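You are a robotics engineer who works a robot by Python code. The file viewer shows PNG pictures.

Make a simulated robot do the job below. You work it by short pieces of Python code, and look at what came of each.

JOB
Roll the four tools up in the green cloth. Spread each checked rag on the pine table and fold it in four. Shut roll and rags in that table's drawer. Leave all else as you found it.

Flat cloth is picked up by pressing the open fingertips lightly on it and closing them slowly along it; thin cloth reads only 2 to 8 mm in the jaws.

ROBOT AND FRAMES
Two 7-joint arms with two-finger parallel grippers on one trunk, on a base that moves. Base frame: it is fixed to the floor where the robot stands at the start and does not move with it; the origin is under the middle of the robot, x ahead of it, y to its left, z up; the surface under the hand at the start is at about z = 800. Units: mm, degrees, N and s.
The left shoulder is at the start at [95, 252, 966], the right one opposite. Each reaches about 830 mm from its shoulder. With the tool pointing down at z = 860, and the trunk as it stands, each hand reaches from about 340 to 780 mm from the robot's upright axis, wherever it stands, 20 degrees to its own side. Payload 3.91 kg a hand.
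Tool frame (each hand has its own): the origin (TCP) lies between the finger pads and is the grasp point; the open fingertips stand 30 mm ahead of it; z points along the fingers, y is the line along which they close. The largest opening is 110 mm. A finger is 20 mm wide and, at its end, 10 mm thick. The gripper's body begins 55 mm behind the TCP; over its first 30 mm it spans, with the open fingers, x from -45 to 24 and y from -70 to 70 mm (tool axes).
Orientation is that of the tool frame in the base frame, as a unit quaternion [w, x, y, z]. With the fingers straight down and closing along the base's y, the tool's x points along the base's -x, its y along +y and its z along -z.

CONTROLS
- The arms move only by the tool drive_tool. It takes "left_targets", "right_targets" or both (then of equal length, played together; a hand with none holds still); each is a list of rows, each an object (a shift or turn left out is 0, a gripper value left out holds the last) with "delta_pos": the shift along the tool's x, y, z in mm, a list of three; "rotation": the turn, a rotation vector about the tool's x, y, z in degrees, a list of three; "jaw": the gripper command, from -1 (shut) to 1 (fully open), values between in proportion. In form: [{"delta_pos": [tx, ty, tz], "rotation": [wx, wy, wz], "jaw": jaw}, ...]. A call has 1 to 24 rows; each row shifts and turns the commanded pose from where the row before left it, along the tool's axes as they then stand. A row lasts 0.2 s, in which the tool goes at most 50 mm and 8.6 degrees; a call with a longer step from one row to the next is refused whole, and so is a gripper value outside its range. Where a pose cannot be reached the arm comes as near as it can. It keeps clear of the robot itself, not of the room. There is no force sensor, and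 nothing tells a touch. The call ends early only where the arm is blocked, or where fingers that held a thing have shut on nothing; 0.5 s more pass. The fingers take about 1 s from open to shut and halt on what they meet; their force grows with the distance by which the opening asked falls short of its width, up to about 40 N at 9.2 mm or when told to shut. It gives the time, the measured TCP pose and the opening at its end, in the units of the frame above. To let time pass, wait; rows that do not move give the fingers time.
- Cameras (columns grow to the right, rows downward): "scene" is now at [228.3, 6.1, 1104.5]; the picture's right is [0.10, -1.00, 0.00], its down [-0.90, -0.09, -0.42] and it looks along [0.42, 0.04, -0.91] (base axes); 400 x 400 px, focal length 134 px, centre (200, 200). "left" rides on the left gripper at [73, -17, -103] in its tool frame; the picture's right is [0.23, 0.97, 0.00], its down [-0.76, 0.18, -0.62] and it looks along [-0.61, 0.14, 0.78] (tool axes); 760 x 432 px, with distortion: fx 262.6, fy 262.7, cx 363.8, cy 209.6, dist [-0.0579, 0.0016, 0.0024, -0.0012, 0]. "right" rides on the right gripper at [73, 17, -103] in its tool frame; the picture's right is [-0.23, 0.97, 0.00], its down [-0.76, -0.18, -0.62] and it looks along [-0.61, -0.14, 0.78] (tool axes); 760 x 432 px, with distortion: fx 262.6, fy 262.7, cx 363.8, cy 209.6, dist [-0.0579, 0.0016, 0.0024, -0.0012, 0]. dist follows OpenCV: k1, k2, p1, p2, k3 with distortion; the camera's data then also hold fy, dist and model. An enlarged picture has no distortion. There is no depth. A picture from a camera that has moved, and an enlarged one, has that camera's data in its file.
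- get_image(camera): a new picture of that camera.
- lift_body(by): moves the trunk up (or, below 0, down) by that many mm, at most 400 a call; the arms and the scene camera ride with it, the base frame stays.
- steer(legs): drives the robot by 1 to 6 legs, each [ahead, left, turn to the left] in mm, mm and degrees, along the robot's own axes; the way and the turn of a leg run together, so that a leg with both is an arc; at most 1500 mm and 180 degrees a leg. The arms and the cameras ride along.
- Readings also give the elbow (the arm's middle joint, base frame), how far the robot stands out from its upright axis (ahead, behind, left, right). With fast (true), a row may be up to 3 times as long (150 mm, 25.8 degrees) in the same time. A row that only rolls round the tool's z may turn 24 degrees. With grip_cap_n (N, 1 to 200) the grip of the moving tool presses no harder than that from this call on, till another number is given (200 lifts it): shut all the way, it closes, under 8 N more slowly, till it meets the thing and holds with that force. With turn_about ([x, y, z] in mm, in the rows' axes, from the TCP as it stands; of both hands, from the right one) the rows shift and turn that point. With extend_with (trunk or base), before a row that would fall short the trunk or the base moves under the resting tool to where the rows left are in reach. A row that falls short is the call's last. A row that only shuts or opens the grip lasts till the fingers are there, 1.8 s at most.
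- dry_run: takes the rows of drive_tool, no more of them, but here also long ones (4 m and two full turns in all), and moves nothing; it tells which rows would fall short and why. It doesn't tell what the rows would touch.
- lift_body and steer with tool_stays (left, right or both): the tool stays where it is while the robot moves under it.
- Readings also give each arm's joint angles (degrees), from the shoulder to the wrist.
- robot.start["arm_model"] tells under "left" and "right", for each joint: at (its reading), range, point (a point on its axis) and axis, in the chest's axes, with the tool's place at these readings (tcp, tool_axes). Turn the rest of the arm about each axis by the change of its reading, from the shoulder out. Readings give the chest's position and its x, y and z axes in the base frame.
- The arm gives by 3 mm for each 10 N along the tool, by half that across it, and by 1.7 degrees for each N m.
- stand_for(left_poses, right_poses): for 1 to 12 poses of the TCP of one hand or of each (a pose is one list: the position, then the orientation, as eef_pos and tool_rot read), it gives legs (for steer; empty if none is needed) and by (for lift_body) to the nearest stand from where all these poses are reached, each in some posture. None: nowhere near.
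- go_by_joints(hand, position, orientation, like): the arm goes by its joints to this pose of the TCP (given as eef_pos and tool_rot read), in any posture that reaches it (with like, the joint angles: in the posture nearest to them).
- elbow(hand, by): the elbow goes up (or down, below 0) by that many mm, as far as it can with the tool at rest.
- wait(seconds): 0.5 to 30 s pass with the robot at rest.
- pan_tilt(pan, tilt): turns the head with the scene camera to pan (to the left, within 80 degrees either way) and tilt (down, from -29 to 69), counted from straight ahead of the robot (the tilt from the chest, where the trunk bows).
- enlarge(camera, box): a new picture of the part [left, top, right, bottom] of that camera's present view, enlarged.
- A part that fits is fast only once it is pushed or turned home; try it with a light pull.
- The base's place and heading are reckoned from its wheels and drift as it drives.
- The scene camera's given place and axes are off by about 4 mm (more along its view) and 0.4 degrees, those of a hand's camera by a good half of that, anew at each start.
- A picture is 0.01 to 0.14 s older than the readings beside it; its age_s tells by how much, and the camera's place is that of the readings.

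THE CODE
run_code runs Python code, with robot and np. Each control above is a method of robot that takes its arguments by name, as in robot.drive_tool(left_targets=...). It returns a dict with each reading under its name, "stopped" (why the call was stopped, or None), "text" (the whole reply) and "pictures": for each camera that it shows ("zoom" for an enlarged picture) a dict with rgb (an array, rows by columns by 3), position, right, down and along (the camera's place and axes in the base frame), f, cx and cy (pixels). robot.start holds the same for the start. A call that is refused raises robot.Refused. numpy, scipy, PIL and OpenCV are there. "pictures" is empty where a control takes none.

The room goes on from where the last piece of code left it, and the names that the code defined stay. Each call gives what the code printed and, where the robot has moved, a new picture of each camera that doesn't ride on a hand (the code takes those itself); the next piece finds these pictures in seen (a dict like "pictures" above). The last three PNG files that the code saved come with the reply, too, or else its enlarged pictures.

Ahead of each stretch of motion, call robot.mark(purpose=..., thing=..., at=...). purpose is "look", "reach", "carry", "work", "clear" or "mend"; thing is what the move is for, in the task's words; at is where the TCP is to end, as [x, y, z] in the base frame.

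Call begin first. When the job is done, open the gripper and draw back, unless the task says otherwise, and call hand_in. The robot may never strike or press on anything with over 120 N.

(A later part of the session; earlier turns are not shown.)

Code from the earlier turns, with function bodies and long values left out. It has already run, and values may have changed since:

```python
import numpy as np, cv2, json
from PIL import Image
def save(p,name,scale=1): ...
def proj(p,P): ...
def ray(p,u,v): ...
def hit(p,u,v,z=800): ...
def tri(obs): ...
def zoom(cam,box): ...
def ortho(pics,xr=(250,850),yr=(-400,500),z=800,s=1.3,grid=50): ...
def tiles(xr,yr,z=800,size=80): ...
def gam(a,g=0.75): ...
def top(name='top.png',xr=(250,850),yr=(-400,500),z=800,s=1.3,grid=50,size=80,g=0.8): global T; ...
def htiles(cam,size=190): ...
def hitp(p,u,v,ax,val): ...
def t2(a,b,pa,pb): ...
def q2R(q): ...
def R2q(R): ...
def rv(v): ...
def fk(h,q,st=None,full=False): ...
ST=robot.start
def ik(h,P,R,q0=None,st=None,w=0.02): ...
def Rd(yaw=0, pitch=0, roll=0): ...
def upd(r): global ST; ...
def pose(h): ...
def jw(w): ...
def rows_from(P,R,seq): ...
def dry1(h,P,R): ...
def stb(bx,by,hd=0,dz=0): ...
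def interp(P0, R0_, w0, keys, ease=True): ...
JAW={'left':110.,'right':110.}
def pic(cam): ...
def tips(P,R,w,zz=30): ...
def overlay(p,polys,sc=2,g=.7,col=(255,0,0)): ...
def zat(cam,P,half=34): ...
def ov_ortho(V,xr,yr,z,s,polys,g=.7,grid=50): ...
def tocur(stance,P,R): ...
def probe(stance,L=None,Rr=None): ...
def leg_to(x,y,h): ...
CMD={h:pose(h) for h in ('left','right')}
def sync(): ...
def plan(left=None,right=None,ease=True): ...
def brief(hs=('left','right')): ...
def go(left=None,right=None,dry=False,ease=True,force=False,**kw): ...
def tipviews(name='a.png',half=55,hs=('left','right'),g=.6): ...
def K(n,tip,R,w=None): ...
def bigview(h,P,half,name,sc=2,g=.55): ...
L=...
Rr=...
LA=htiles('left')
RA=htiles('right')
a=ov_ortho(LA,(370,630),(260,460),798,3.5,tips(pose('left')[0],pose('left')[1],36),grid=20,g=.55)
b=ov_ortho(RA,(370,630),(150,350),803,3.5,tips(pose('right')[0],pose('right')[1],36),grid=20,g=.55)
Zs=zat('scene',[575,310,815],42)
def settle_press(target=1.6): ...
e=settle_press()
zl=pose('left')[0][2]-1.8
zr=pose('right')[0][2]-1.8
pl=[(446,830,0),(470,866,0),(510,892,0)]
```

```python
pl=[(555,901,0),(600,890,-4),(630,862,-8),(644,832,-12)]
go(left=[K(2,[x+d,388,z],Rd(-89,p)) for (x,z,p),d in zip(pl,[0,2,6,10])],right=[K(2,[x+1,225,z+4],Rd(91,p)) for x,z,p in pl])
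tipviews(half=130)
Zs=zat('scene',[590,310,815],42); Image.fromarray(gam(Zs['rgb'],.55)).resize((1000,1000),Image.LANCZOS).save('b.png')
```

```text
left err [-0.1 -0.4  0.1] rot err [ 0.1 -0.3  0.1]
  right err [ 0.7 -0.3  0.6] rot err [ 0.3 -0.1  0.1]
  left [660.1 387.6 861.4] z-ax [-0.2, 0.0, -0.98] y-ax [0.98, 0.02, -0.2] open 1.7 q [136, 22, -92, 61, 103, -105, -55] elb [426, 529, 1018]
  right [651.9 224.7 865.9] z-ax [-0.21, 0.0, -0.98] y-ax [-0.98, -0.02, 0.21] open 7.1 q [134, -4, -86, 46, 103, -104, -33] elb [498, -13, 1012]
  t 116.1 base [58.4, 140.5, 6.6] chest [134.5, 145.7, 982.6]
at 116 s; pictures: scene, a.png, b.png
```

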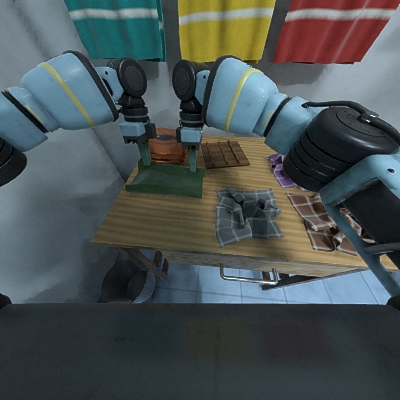

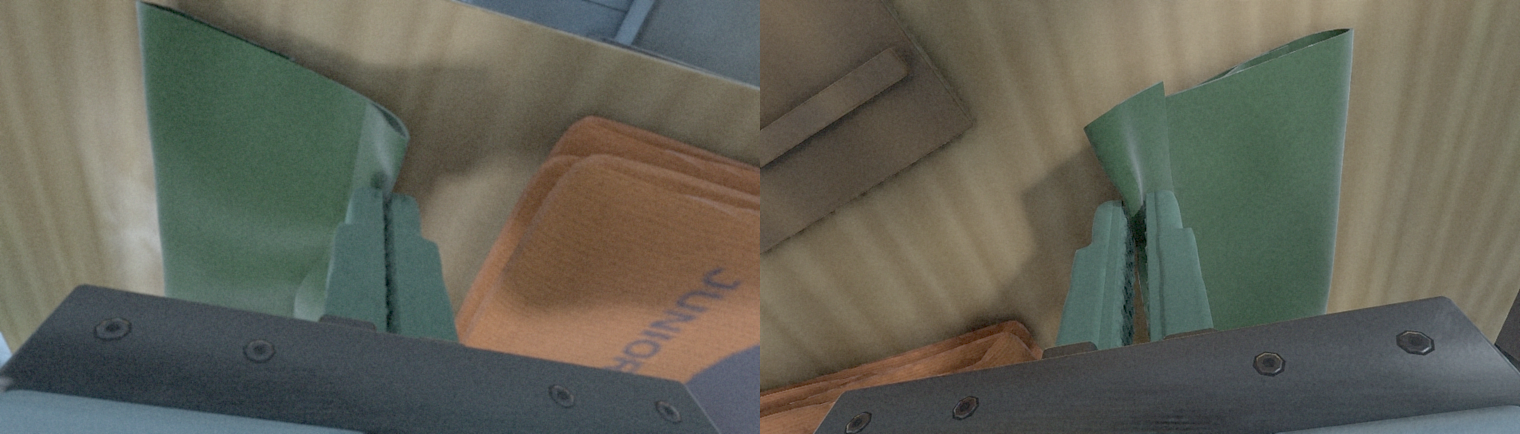

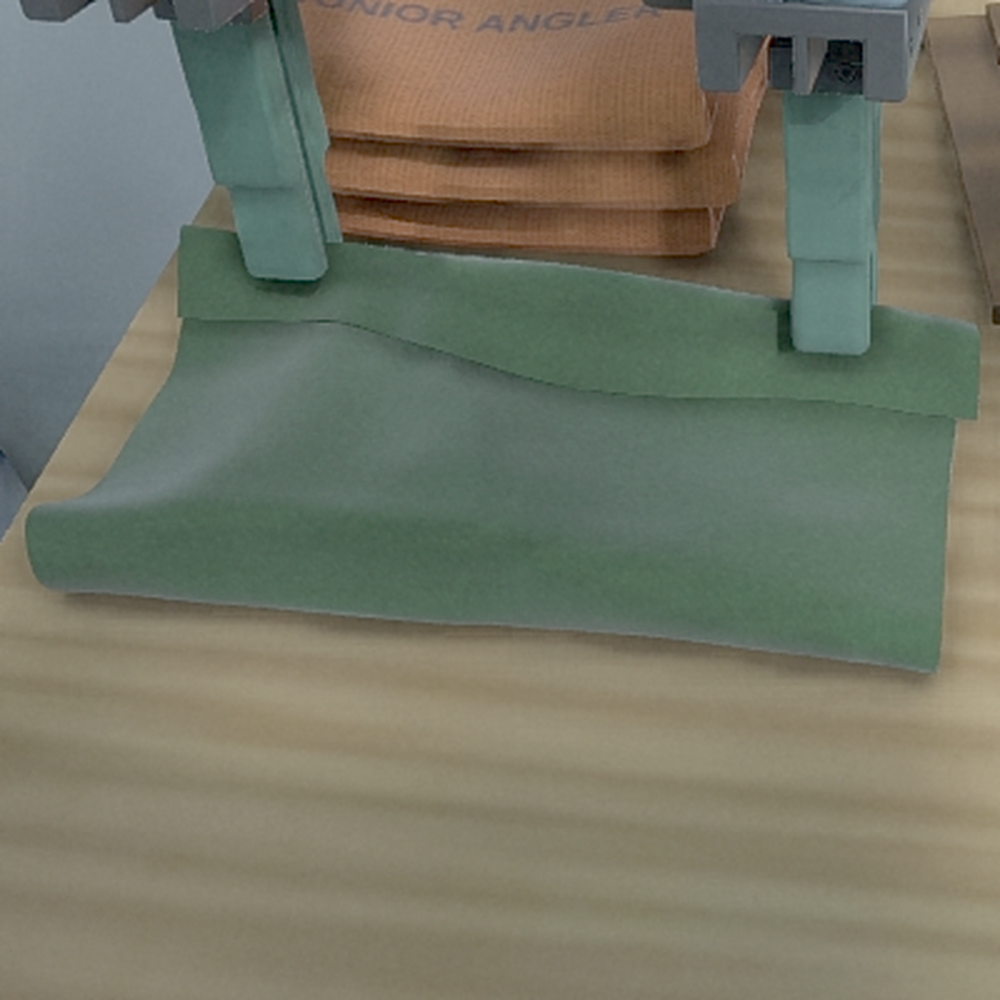

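```python
LA=htiles('left');RA=htiles('right')
a=ov_ortho(LA,(500,720),(260,460),810,3.5,[],grid=20,g=.55)
b=ov_ortho(RA,(500,720),(150,350),815,3.5,[],grid=20,g=.55)
Image.fromarray(np.hstack([a,b])).save('a.png')
T=top('b.png',xr=(500,720),yr=(150,460),z=810,s=3.5,grid=20,g=.55)
```

```text
at 116 s; pictures: a.png, b.png
```

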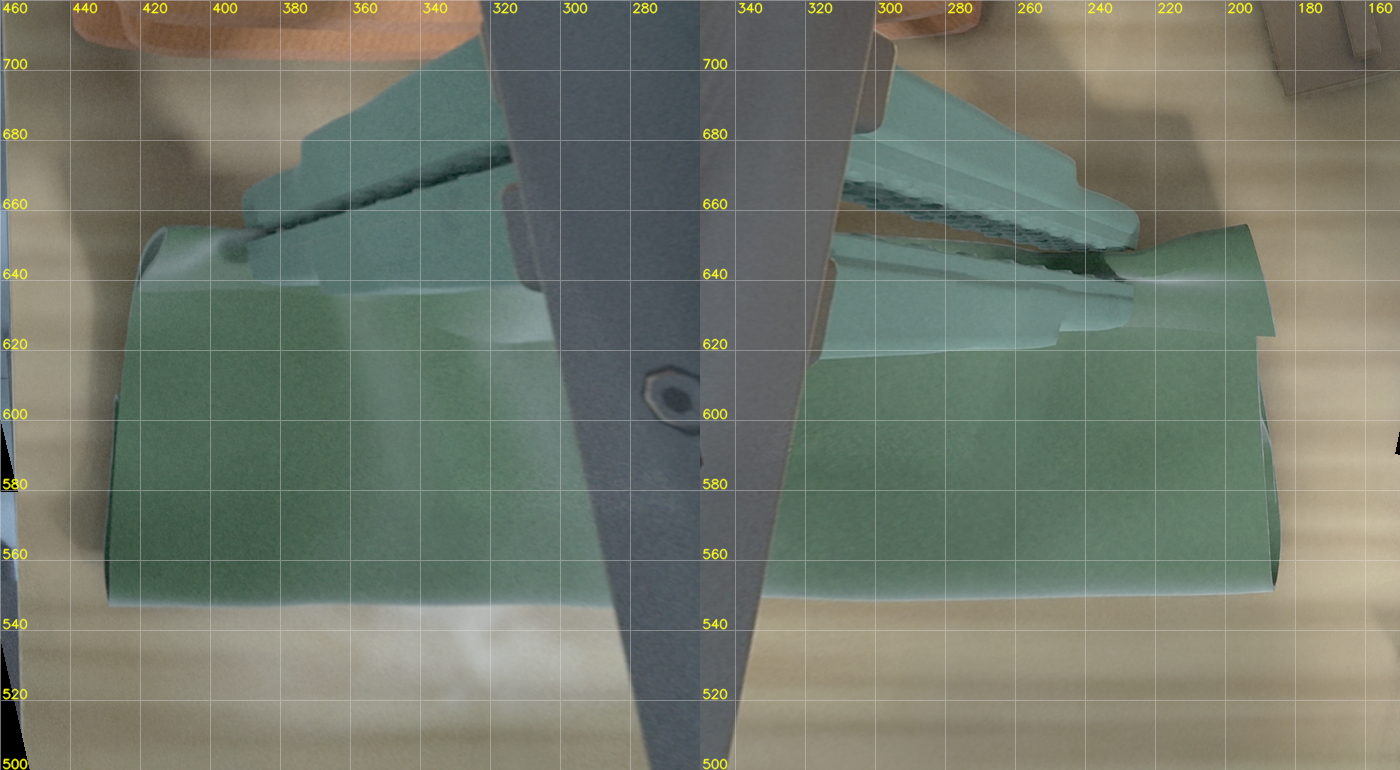

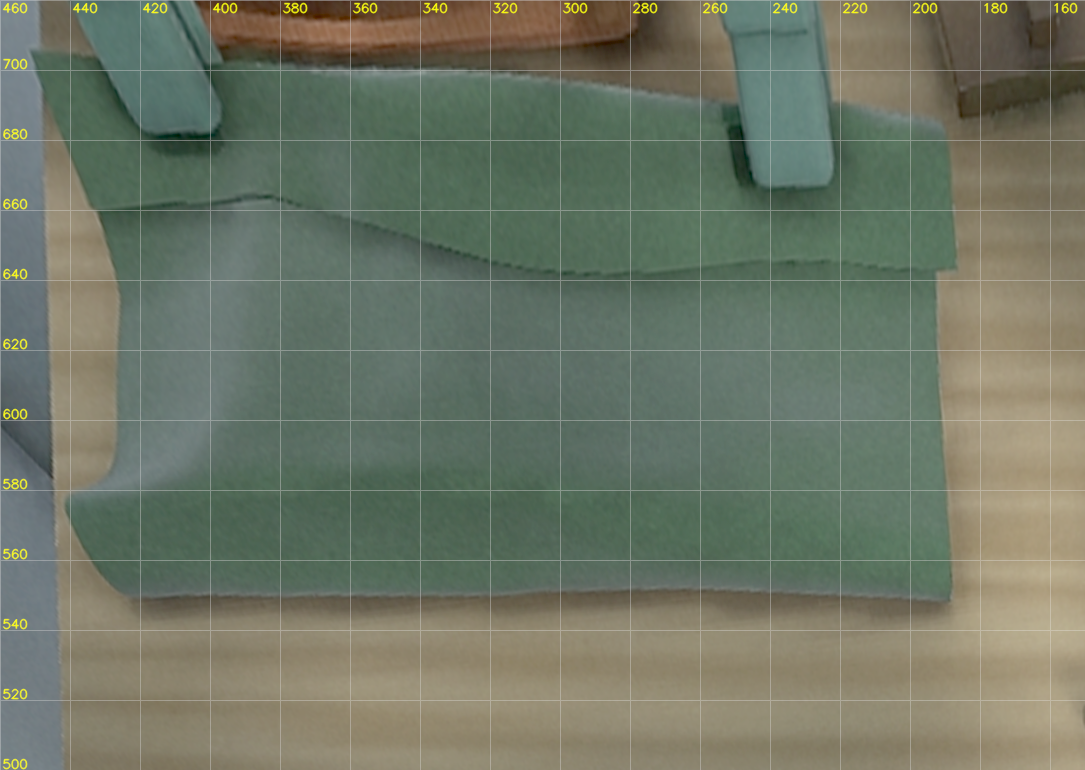

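```python
go(left=[K(2,[656,388,815],Rd(-89,-12))],right=[K(2,[648,225,820],Rd(91,-12))])
robot.mark(purpose='reach',thing='tools wrapped in the green cloth',at=[572,358,833])
JAW['left']=2;JAW['right']=7
go(left=[K(2,[659,388,818],Rd(-89,-12),20),K(2,[660,386,848],Rd(-89,-10),34),K(5,[573,359,858],Rd(-89,0),66)],
   right=[K(2,[651,225,823],Rd(91,-12),24),K(2,[652,227,853],Rd(91,-10),38),K(5,[578,246,863],Rd(91,0),76)])
LA=htiles('left');RA=htiles('right')
a=ov_ortho(LA,(500,720),(260,460),815,3.5,tips(*pose('left'),66),grid=20,g=.55)
b=ov_ortho(RA,(500,720),(150,350),820,3.5,tips(*pose('right'),76),grid=20,g=.55)
Image.fromarray(np.hstack([a,b])).save('a.png')
Zs=zat('scene',[590,310,815],42); Image.fromarray(gam(Zs['rgb'],.55)).resize((1000,1000),Image.LANCZOS).save('b.png')
```

```text
left err [-0.1  0.1 -0. ] rot err [-0.  -0.2  0.1]
  right err [0.1 0.2 0.7] rot err [ 0.3 -0.1  0.1]
  left [662.1 388.1 844.3] z-ax [-0.2, -0.0, -0.98] y-ax [0.98, 0.02, -0.2] open 1.7 q [134, 22, -92, 61, 102, -104, -55] elb [427, 529, 1008]
  right [654.3 225.2 850. ] z-ax [-0.21, 0.0, -0.98] y-ax [-0.98, -0.02, 0.21] open 7.1 q [132, -4, -86, 46, 102, -102, -33] elb [499, -13, 1003]
  t 117.0 base [58.4, 140.5, 6.6] chest [134.7, 145.8, 982.6]
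  left err [-0.2  0.1 -0.2] rot err [-0.   0.2  0.1]
  right err [ 0.2 -0.6  0.5] rot err [ 0.2  0.  -0.1]
  left [572.8 359.1 887.8] z-ax [-0.0, -0.0, -1.0] y-ax [1.0, 0.02, -0.0] open 66.0 q [141, 36, -90, 98, 102, -96, -32] elb [381, 598, 1038]
  right [578.2 245.4 893.5] z-ax [-0.0, 0.0, -1.0] y-ax [-1.0, -0.02, -0.0] open 76.2 q [139, 2, -86, 76, 100, -97, -10] elb [501, -51, 1040]
  t 119.5 base [58.4, 140.5, 6.6] chest [134.6, 145.7, 982.8]
at 120 s; pictures: scene, a.png, b.png
```

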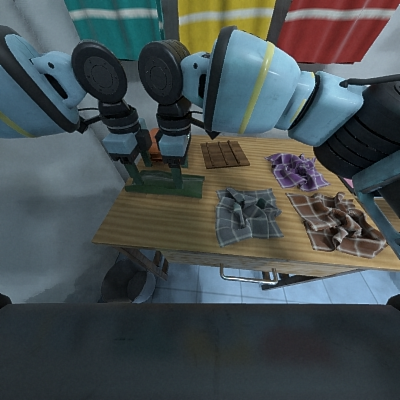

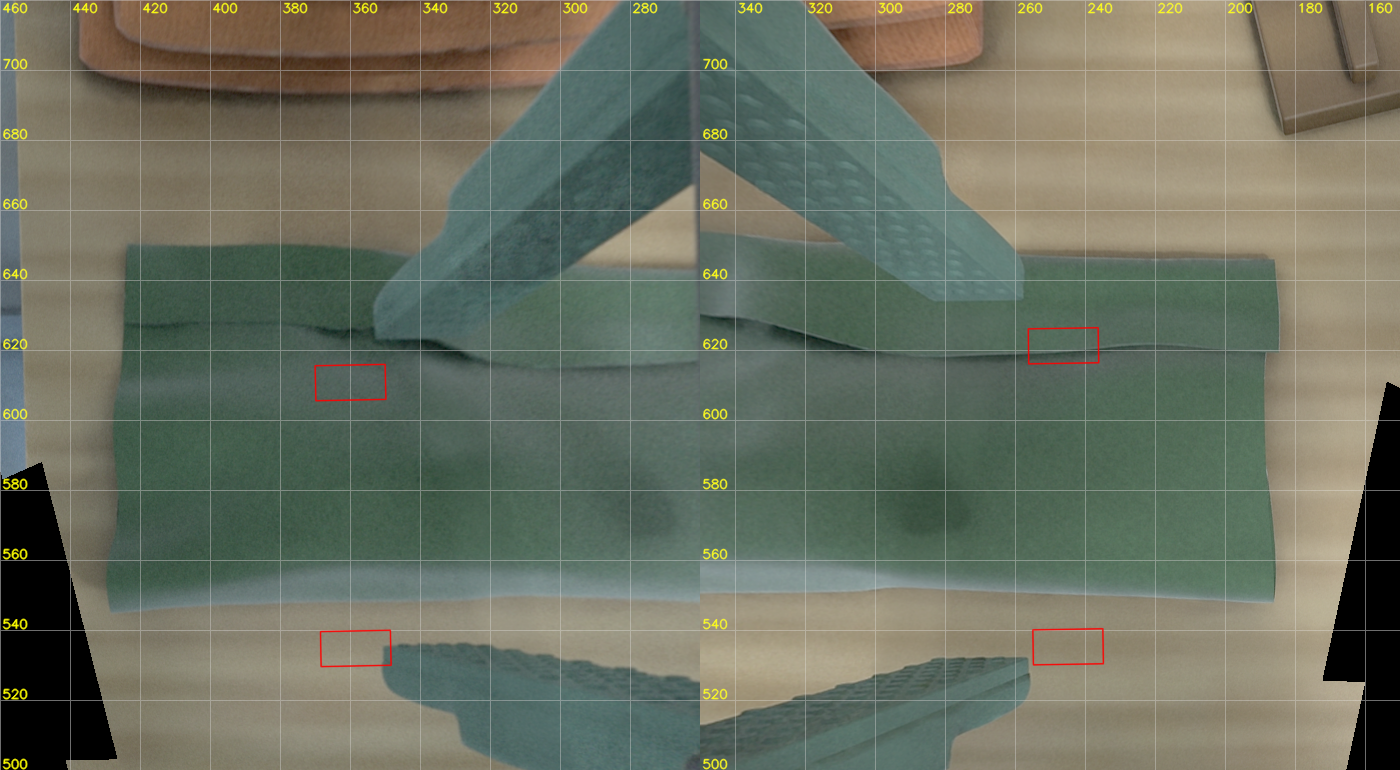

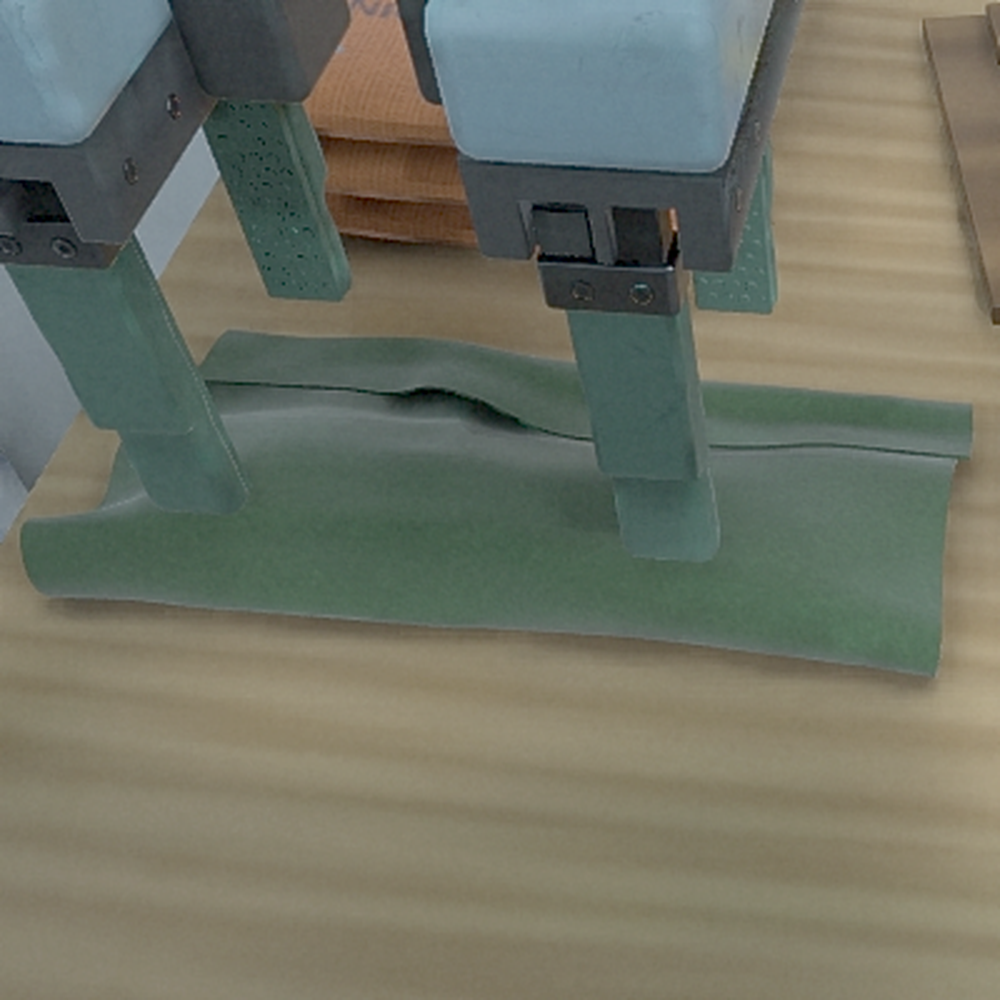

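```python
go(left=[K(3,[573,359,826],Rd(-89,0),64),K(4,[567,359,803.5],Rd(-89,0),49),K(3,[568,359,803],Rd(-89,0),24)],
   right=[K(3,[571,246,830],Rd(91,0),63),K(4,[565,246,809],Rd(91,0),44),K(3,[567,246,808.5],Rd(91,0),24)],grip_cap_n=20)
tipviews(half=110)
Zs=zat('scene',[590,310,815],42); Image.fromarray(gam(Zs['rgb'],.55)).resize((1000,1000),Image.LANCZOS).save('b.png')
```

```text
left err [-0.6  0.   2.3] rot err [ 0.   0.  -0.1]
  right err [0.5 0.  0.5] rot err [ 0.2 -0.2 -0.1]
  left [567.4 359.  835.3] z-ax [0.0, 0.0, -1.0] y-ax [1.0, 0.02, 0.0] open 26.5 q [135, 37, -91, 102, 97, -92, -31] elb [382, 604, 1010]
  right [567.5 246.  839. ] z-ax [0.0, 0.0, -1.0] y-ax [-1.0, -0.02, -0.0] open 23.8 q [134, 4, -88, 81, 96, -93, -6] elb [507, -57, 1009]
  t 127.6 base [58.4, 140.5, 6.6] chest [134.2, 145.7, 982.9]
at 129 s; pictures: scene, a.png, b.png
```

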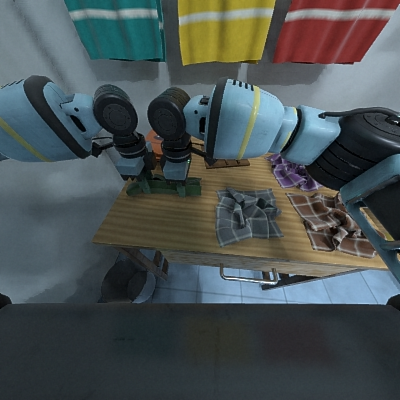

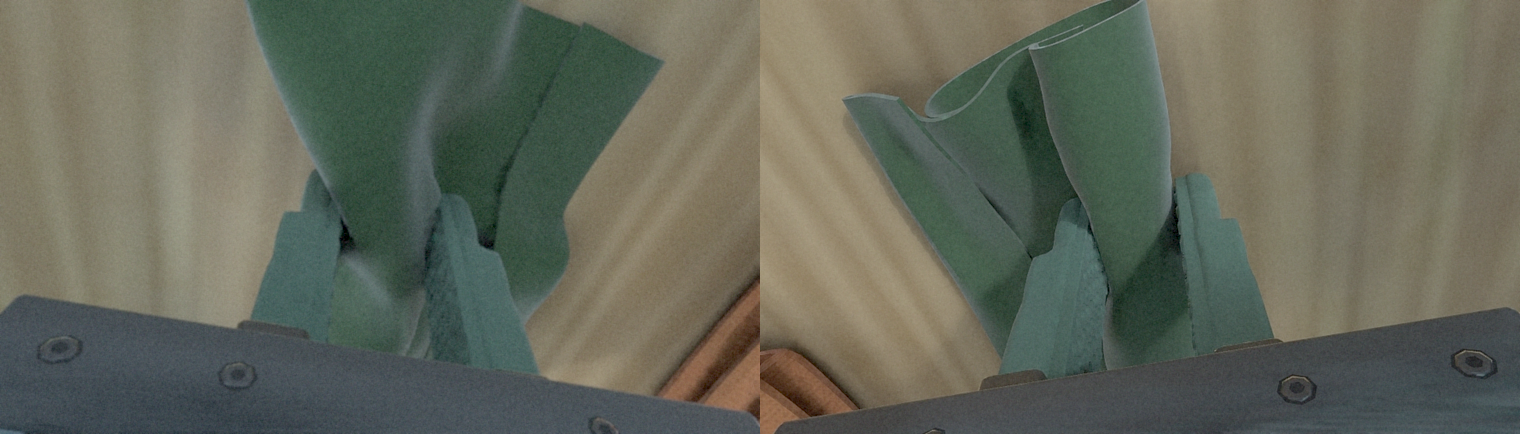

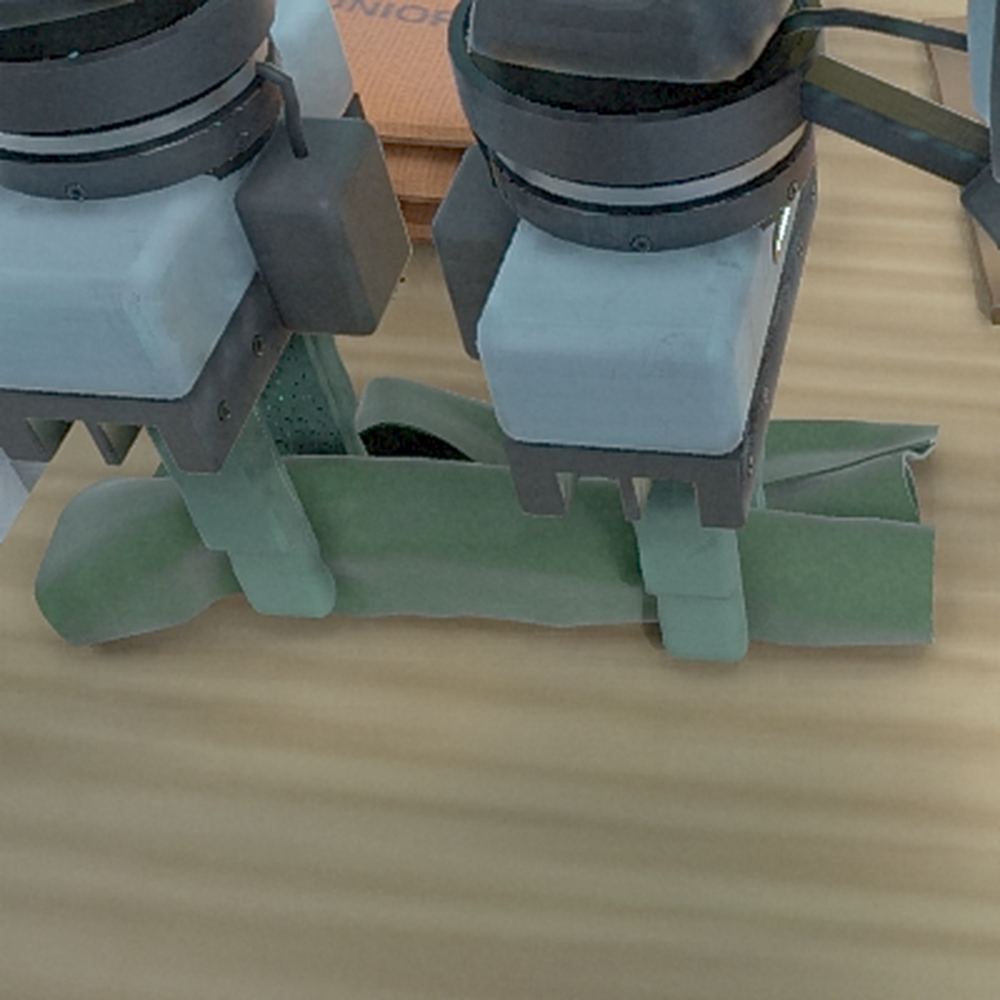

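```python
robot.mark(purpose='work',thing='wind the free end under the roll',at=[560,359,910])
go(left=[K(2,[568,359,804.5],Rd(-89,0),10),K(6,[560,359,880],Rd(-89,0),10)],right=[K(2,[567,246,809],Rd(91,0),19),K(6,[559,246,884.5],Rd(91,0),19)],grip_cap_n=22)
tipviews(half=110)
Zs=zat('scene',[565,310,865],50); Image.fromarray(gam(Zs['rgb'],.55)).resize((1000,1000),Image.LANCZOS).save('b.png')
```

```text
left err [-0.1 -0.4 -0.3] rot err [-0.2  0.3 -0.4]
  right err [ 0.4 -0.8 -0.2] rot err [ 0.1 -0.2 -0.2]
  left [559.9 358.6 909.7] z-ax [-0.01, -0.0, -1.0] y-ax [1.0, 0.01, -0.01] open 25.5 q [143, 36, -88, 100, 105, -98, -31] elb [376, 601, 1047]
  right [559.4 245.2 914.3] z-ax [0.0, 0.0, -1.0] y-ax [-1.0, -0.01, -0.0] open 20.7 q [141, 3, -84, 79, 102, -98, -7] elb [499, -53, 1052]
  t 131.6 base [58.4, 140.5, 6.6] chest [134.9, 145.9, 981.6]
at 133 s; pictures: scene, a.png, b.png
```

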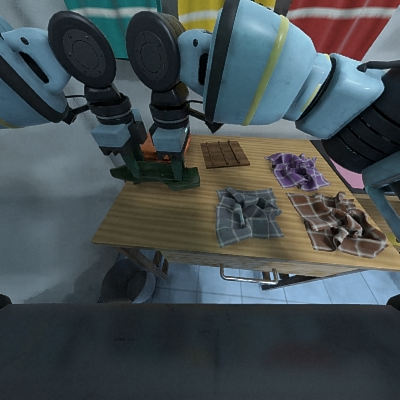

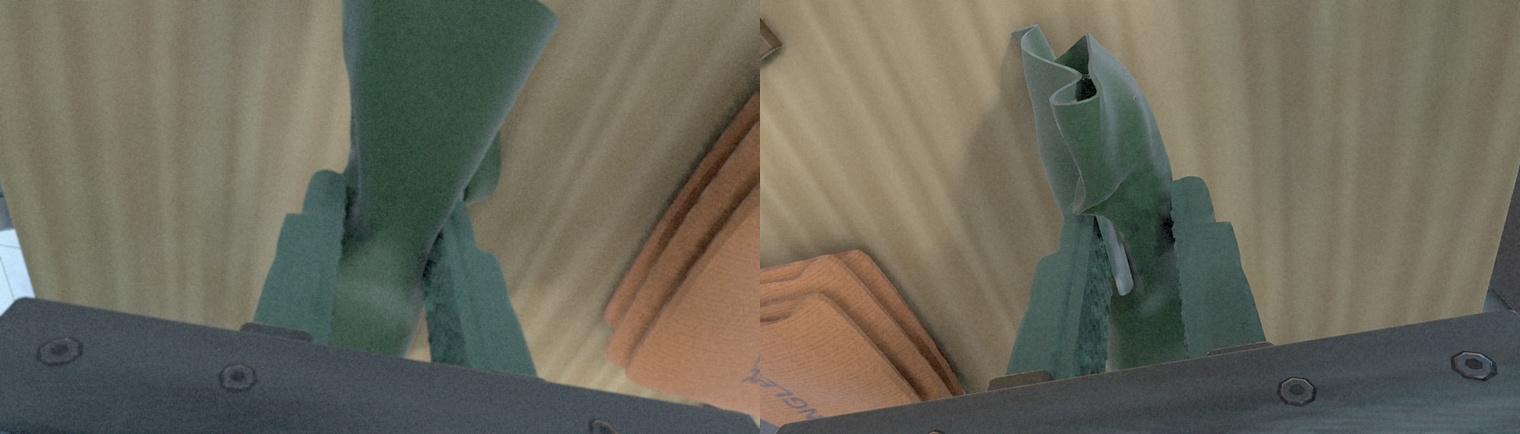

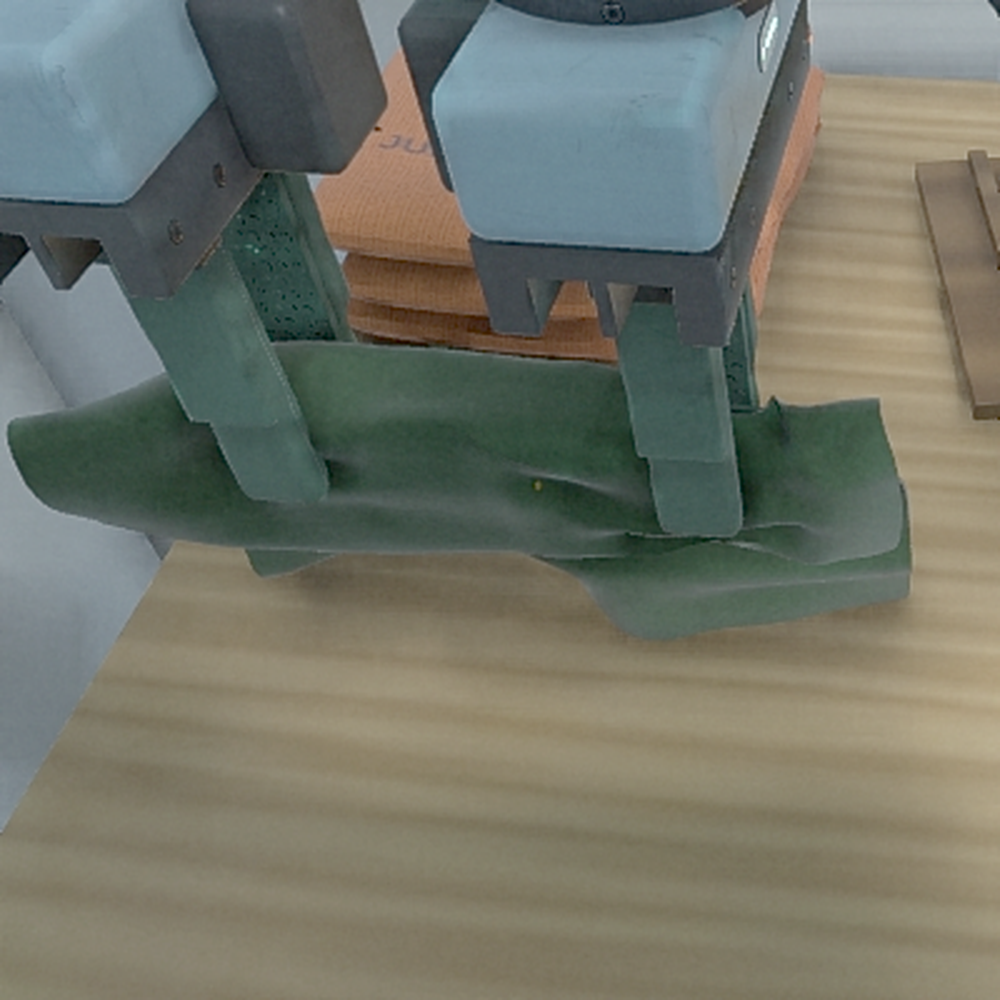

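```python
P,R=pose('right'); ZR=bigview('right',P+R[:,2]*18,40,'r.png',2)
P,R=pose('left'); ZL=bigview('left',P+R[:,2]*25+[0,25,0],85,'l.png',2)
```

```text
at 138 s; pictures: r.png, l.png
```

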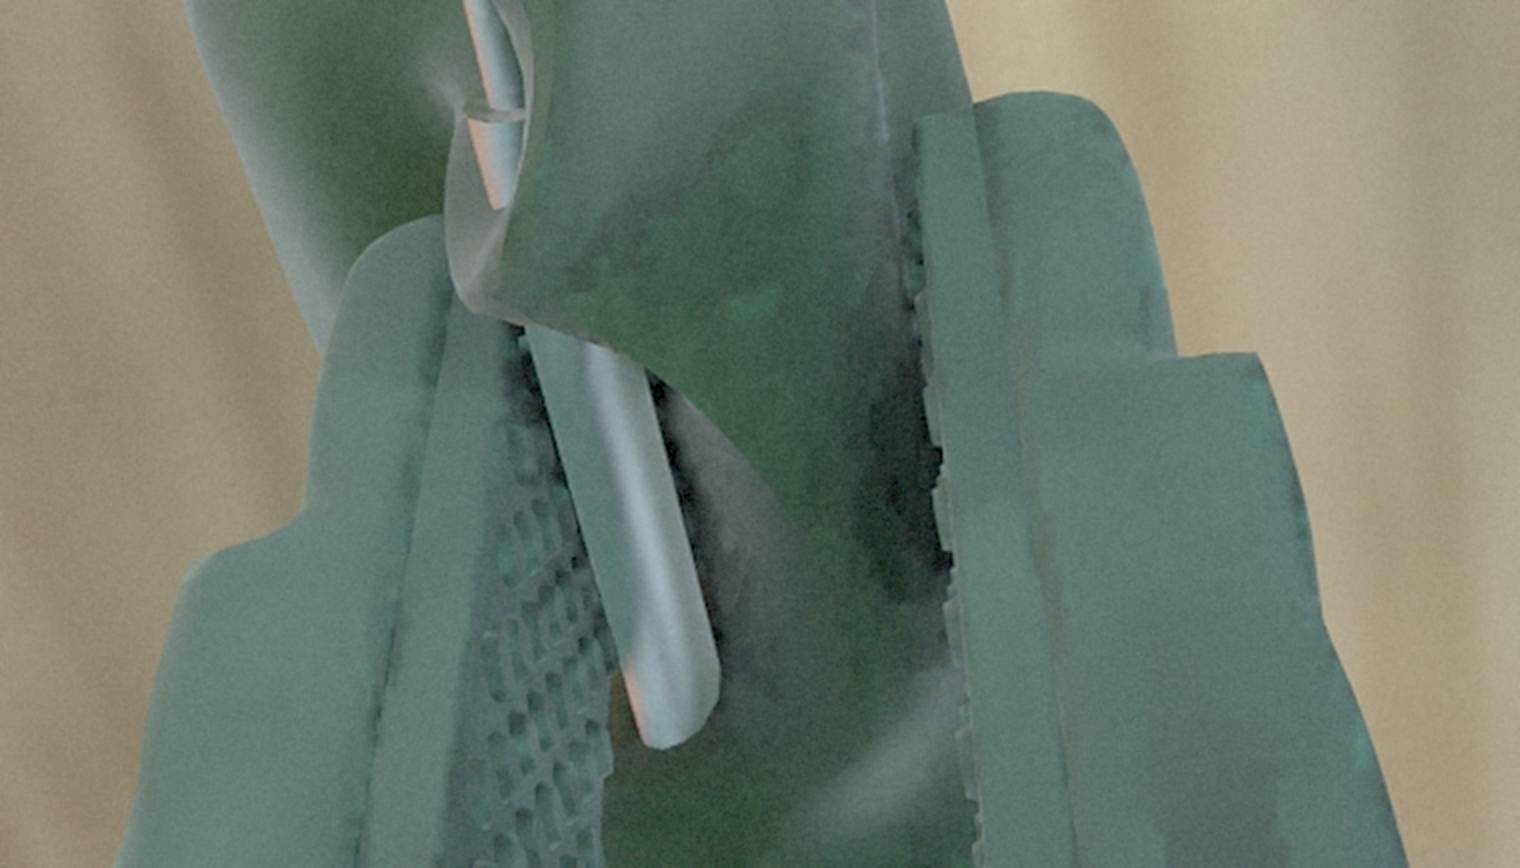

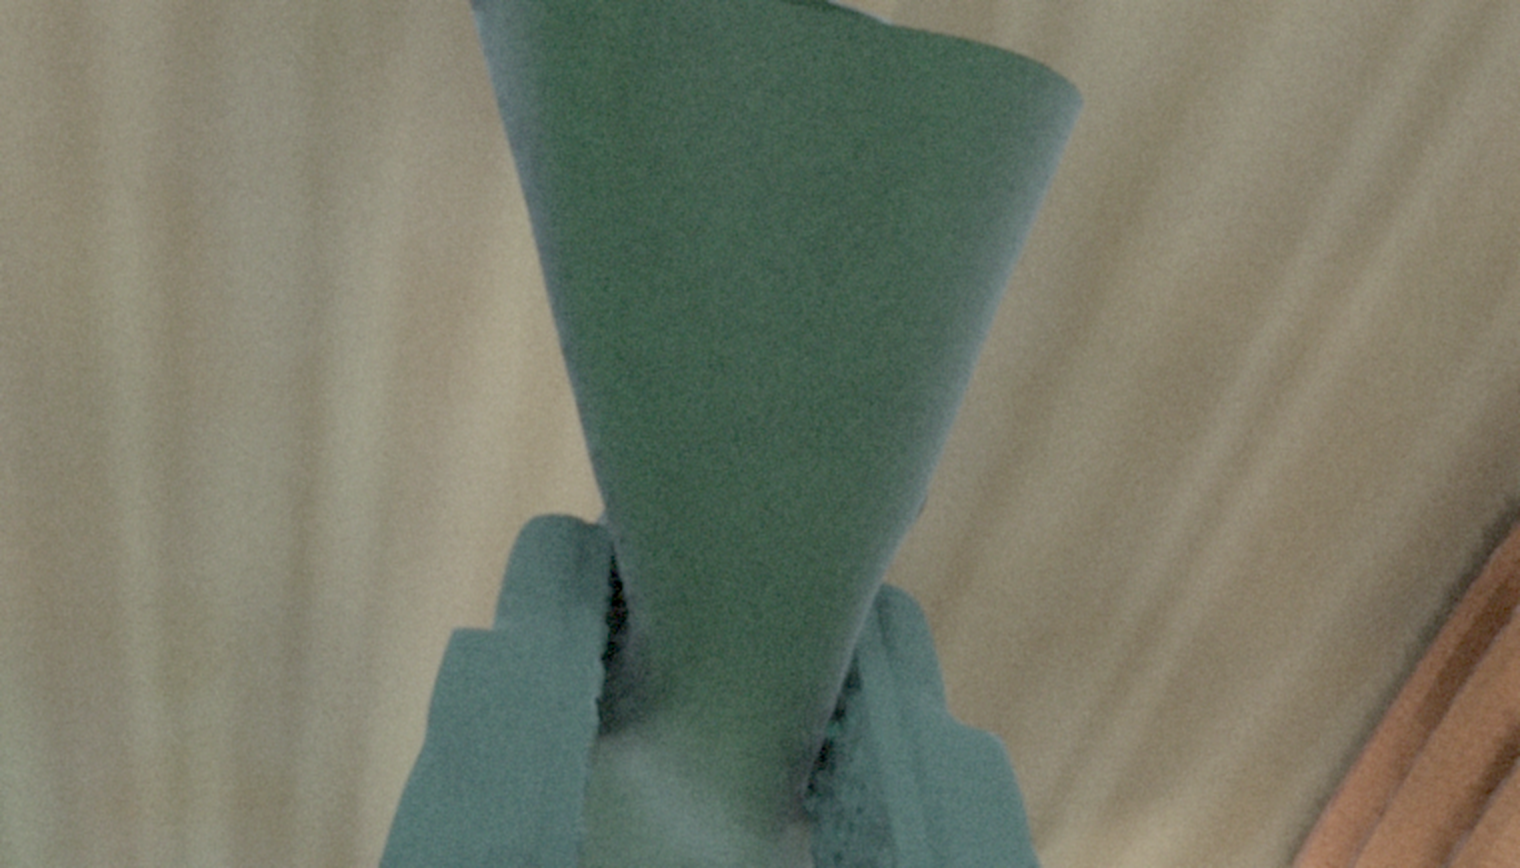

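```python
robot.mark(purpose='mend',thing='shaft showing through the green cloth',at=[559,246,914])
JAW['right']=21
go(right=[(1,None,None,44)])
P,R=pose('right'); ZR=bigview('right',P+R[:,2]*22,65,'r.png',2)
Zs=zat('scene',[565,310,865],50); Image.fromarray(gam(Zs['rgb'],.55)).resize((1000,1000),Image.LANCZOS).save('b.png')
```

```text
right err [ 0.5 -0.7 -0.2] rot err [ 0.2 -0.2 -0.2]
  right [559.5 245.3 914.3] z-ax [0.0, 0.0, -1.0] y-ax [-1.0, -0.01, -0.0] open 43.9 q [141, 3, -84, 79, 102, -98, -7] elb [499, -53, 1051]
  t 139.3 base [58.4, 140.5, 6.6] chest [134.8, 145.9, 981.6]
at 142 s; pictures: scene, r.png, b.png
```

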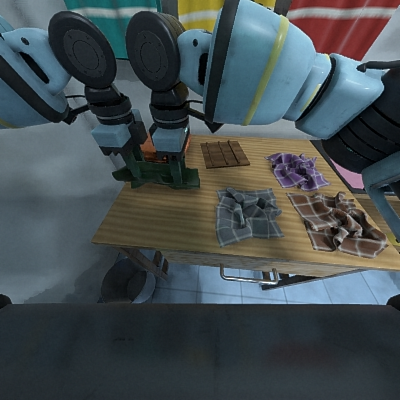

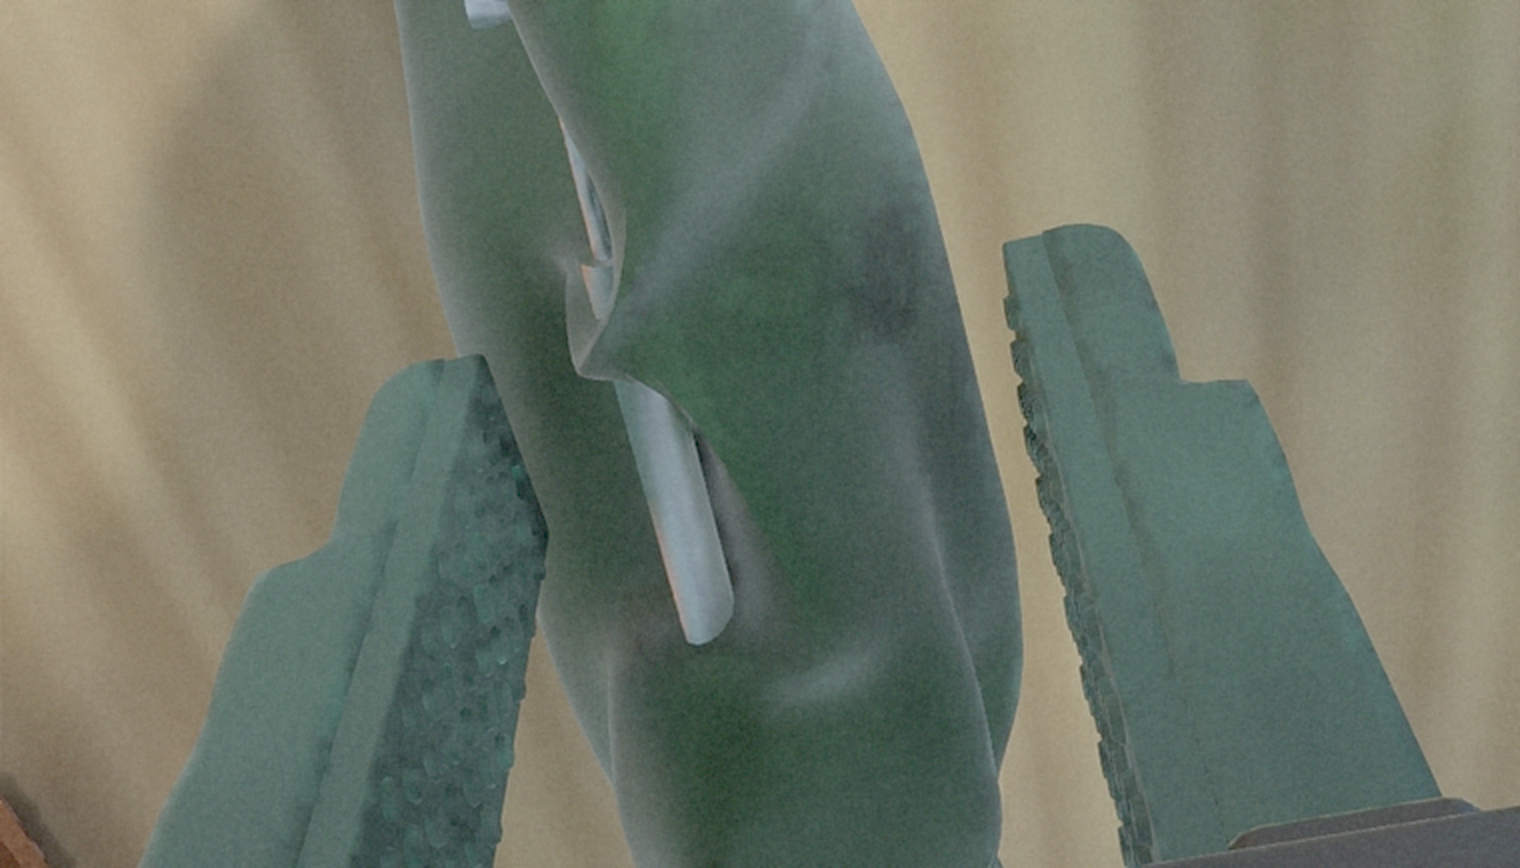

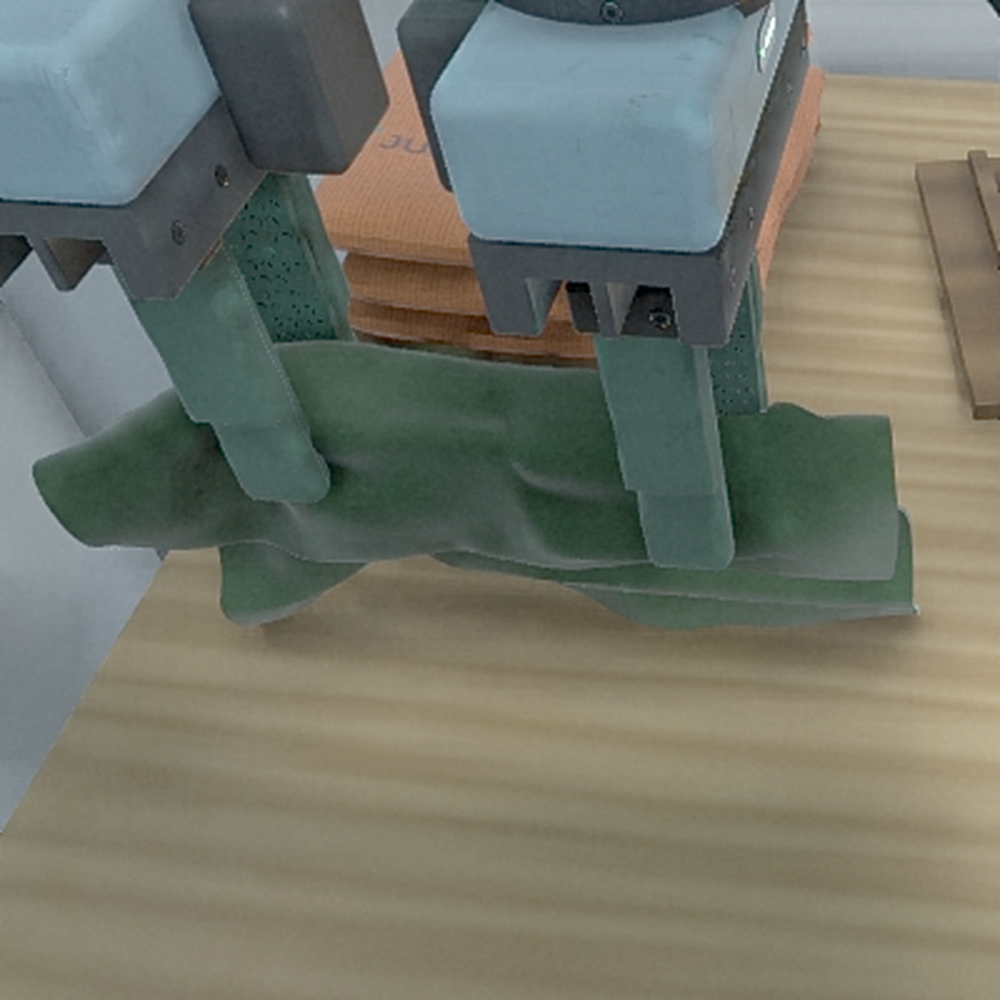

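```python
for u,v in [(705,635),(600,265),(490,12)]: print(hitp(ZR,u/2,v/2,2,899),hitp(ZR,u/2,v/2,0,568))
cur=tuple(ST['robot x, y, heading'])
def TP(tip,R): return (np.array(tip,float)-30*R[:,2],R)
for tilt in (60,70):
  for rr_ in (40,55,70):
    a=np.radians(tilt); up=np.array([0,-np.cos(a),np.sin(a)]); zt=np.array([0,-np.sin(a),-np.cos(a)])
    PL=np.array([560,365,877.]); topend=PL+171*up+21*zt
    Lq=[(np.array([560,359,910.]),Rd(-89)),(PL,Rd(-89,0,-tilt)),(PL,Rd(-89,0,-tilt)),(PL,Rd(-89,0,-tilt))]
    Rq=[(np.array([560,160,915.]),Rd(91)),TP(topend+25*up+[0,-20,0],Rd(91,0,rr_)),TP(topend-22*up,Rd(91,0,rr_)),TP(topend+75*up,Rd(91,0,rr_))]
    print(tilt,rr_,topend,probe(cur,Lq,Rq)[:300])
q,e1,e2=ik('left',PL,Rd(-89,0,-70)); print(q,e1,fk('left',q,full=True)[2])
```

```text
[567.5 259.  899. ] [568.  260.9 896.4]
[567.1 223.7 899. ] [568.  225.8 894.5]
[569.4 204.5 899. ] [568.  202.7 905.3]
60 40 [ 560.   261.3 1014.6] every row is in reach
60 55 [ 560.   261.3 1014.6] every row is in reach
60 70 [ 560.   261.3 1014.6] every row is in reach
70 40 [ 560.   286.8 1030.5] every row is in reach
70 55 [ 560.   286.8 1030.5] every row is in reach
70 70 [ 560.   286.8 1030.5] every row is in reach
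[105.8  56.9 -65.4  98.9 142.2 -63.1 -68.7] 0.005043352268944338 [array([130.2, 328.5, 969.5]), array([122.3, 398.1, 969.5]), array([163.4, 486.9, 949.4]), array([286.6, 682.1, 905.7]), array([385.2, 654.3, 913.6]), array([559.9, 543.5, 942. ]), array([560. , 491.8, 923.2])]
at 146 s; pictures: scene
```

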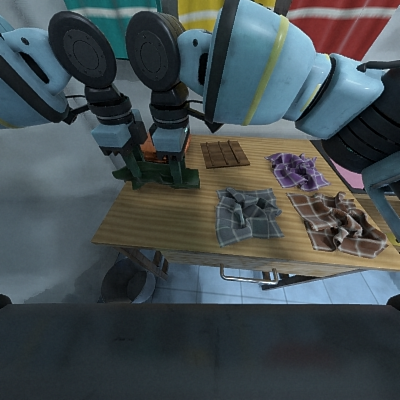

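```python
ZR=bigview('right',[566,215,895],75,'r.png',2)
ZL=bigview('left',[560,385,890],100,'l.png',2)
Zs=zat('scene',[565,310,865],50); Image.fromarray(gam(Zs['rgb'],.55)).resize((1200,1200),Image.LANCZOS).save('b.png')
print(ZR['position'],ZL['position'])
```

```text
[ 543.5  171.5 1016.1] [ 542.5  430.8 1012.5]
at 152 s; pictures: r.png, l.png, b.png
```

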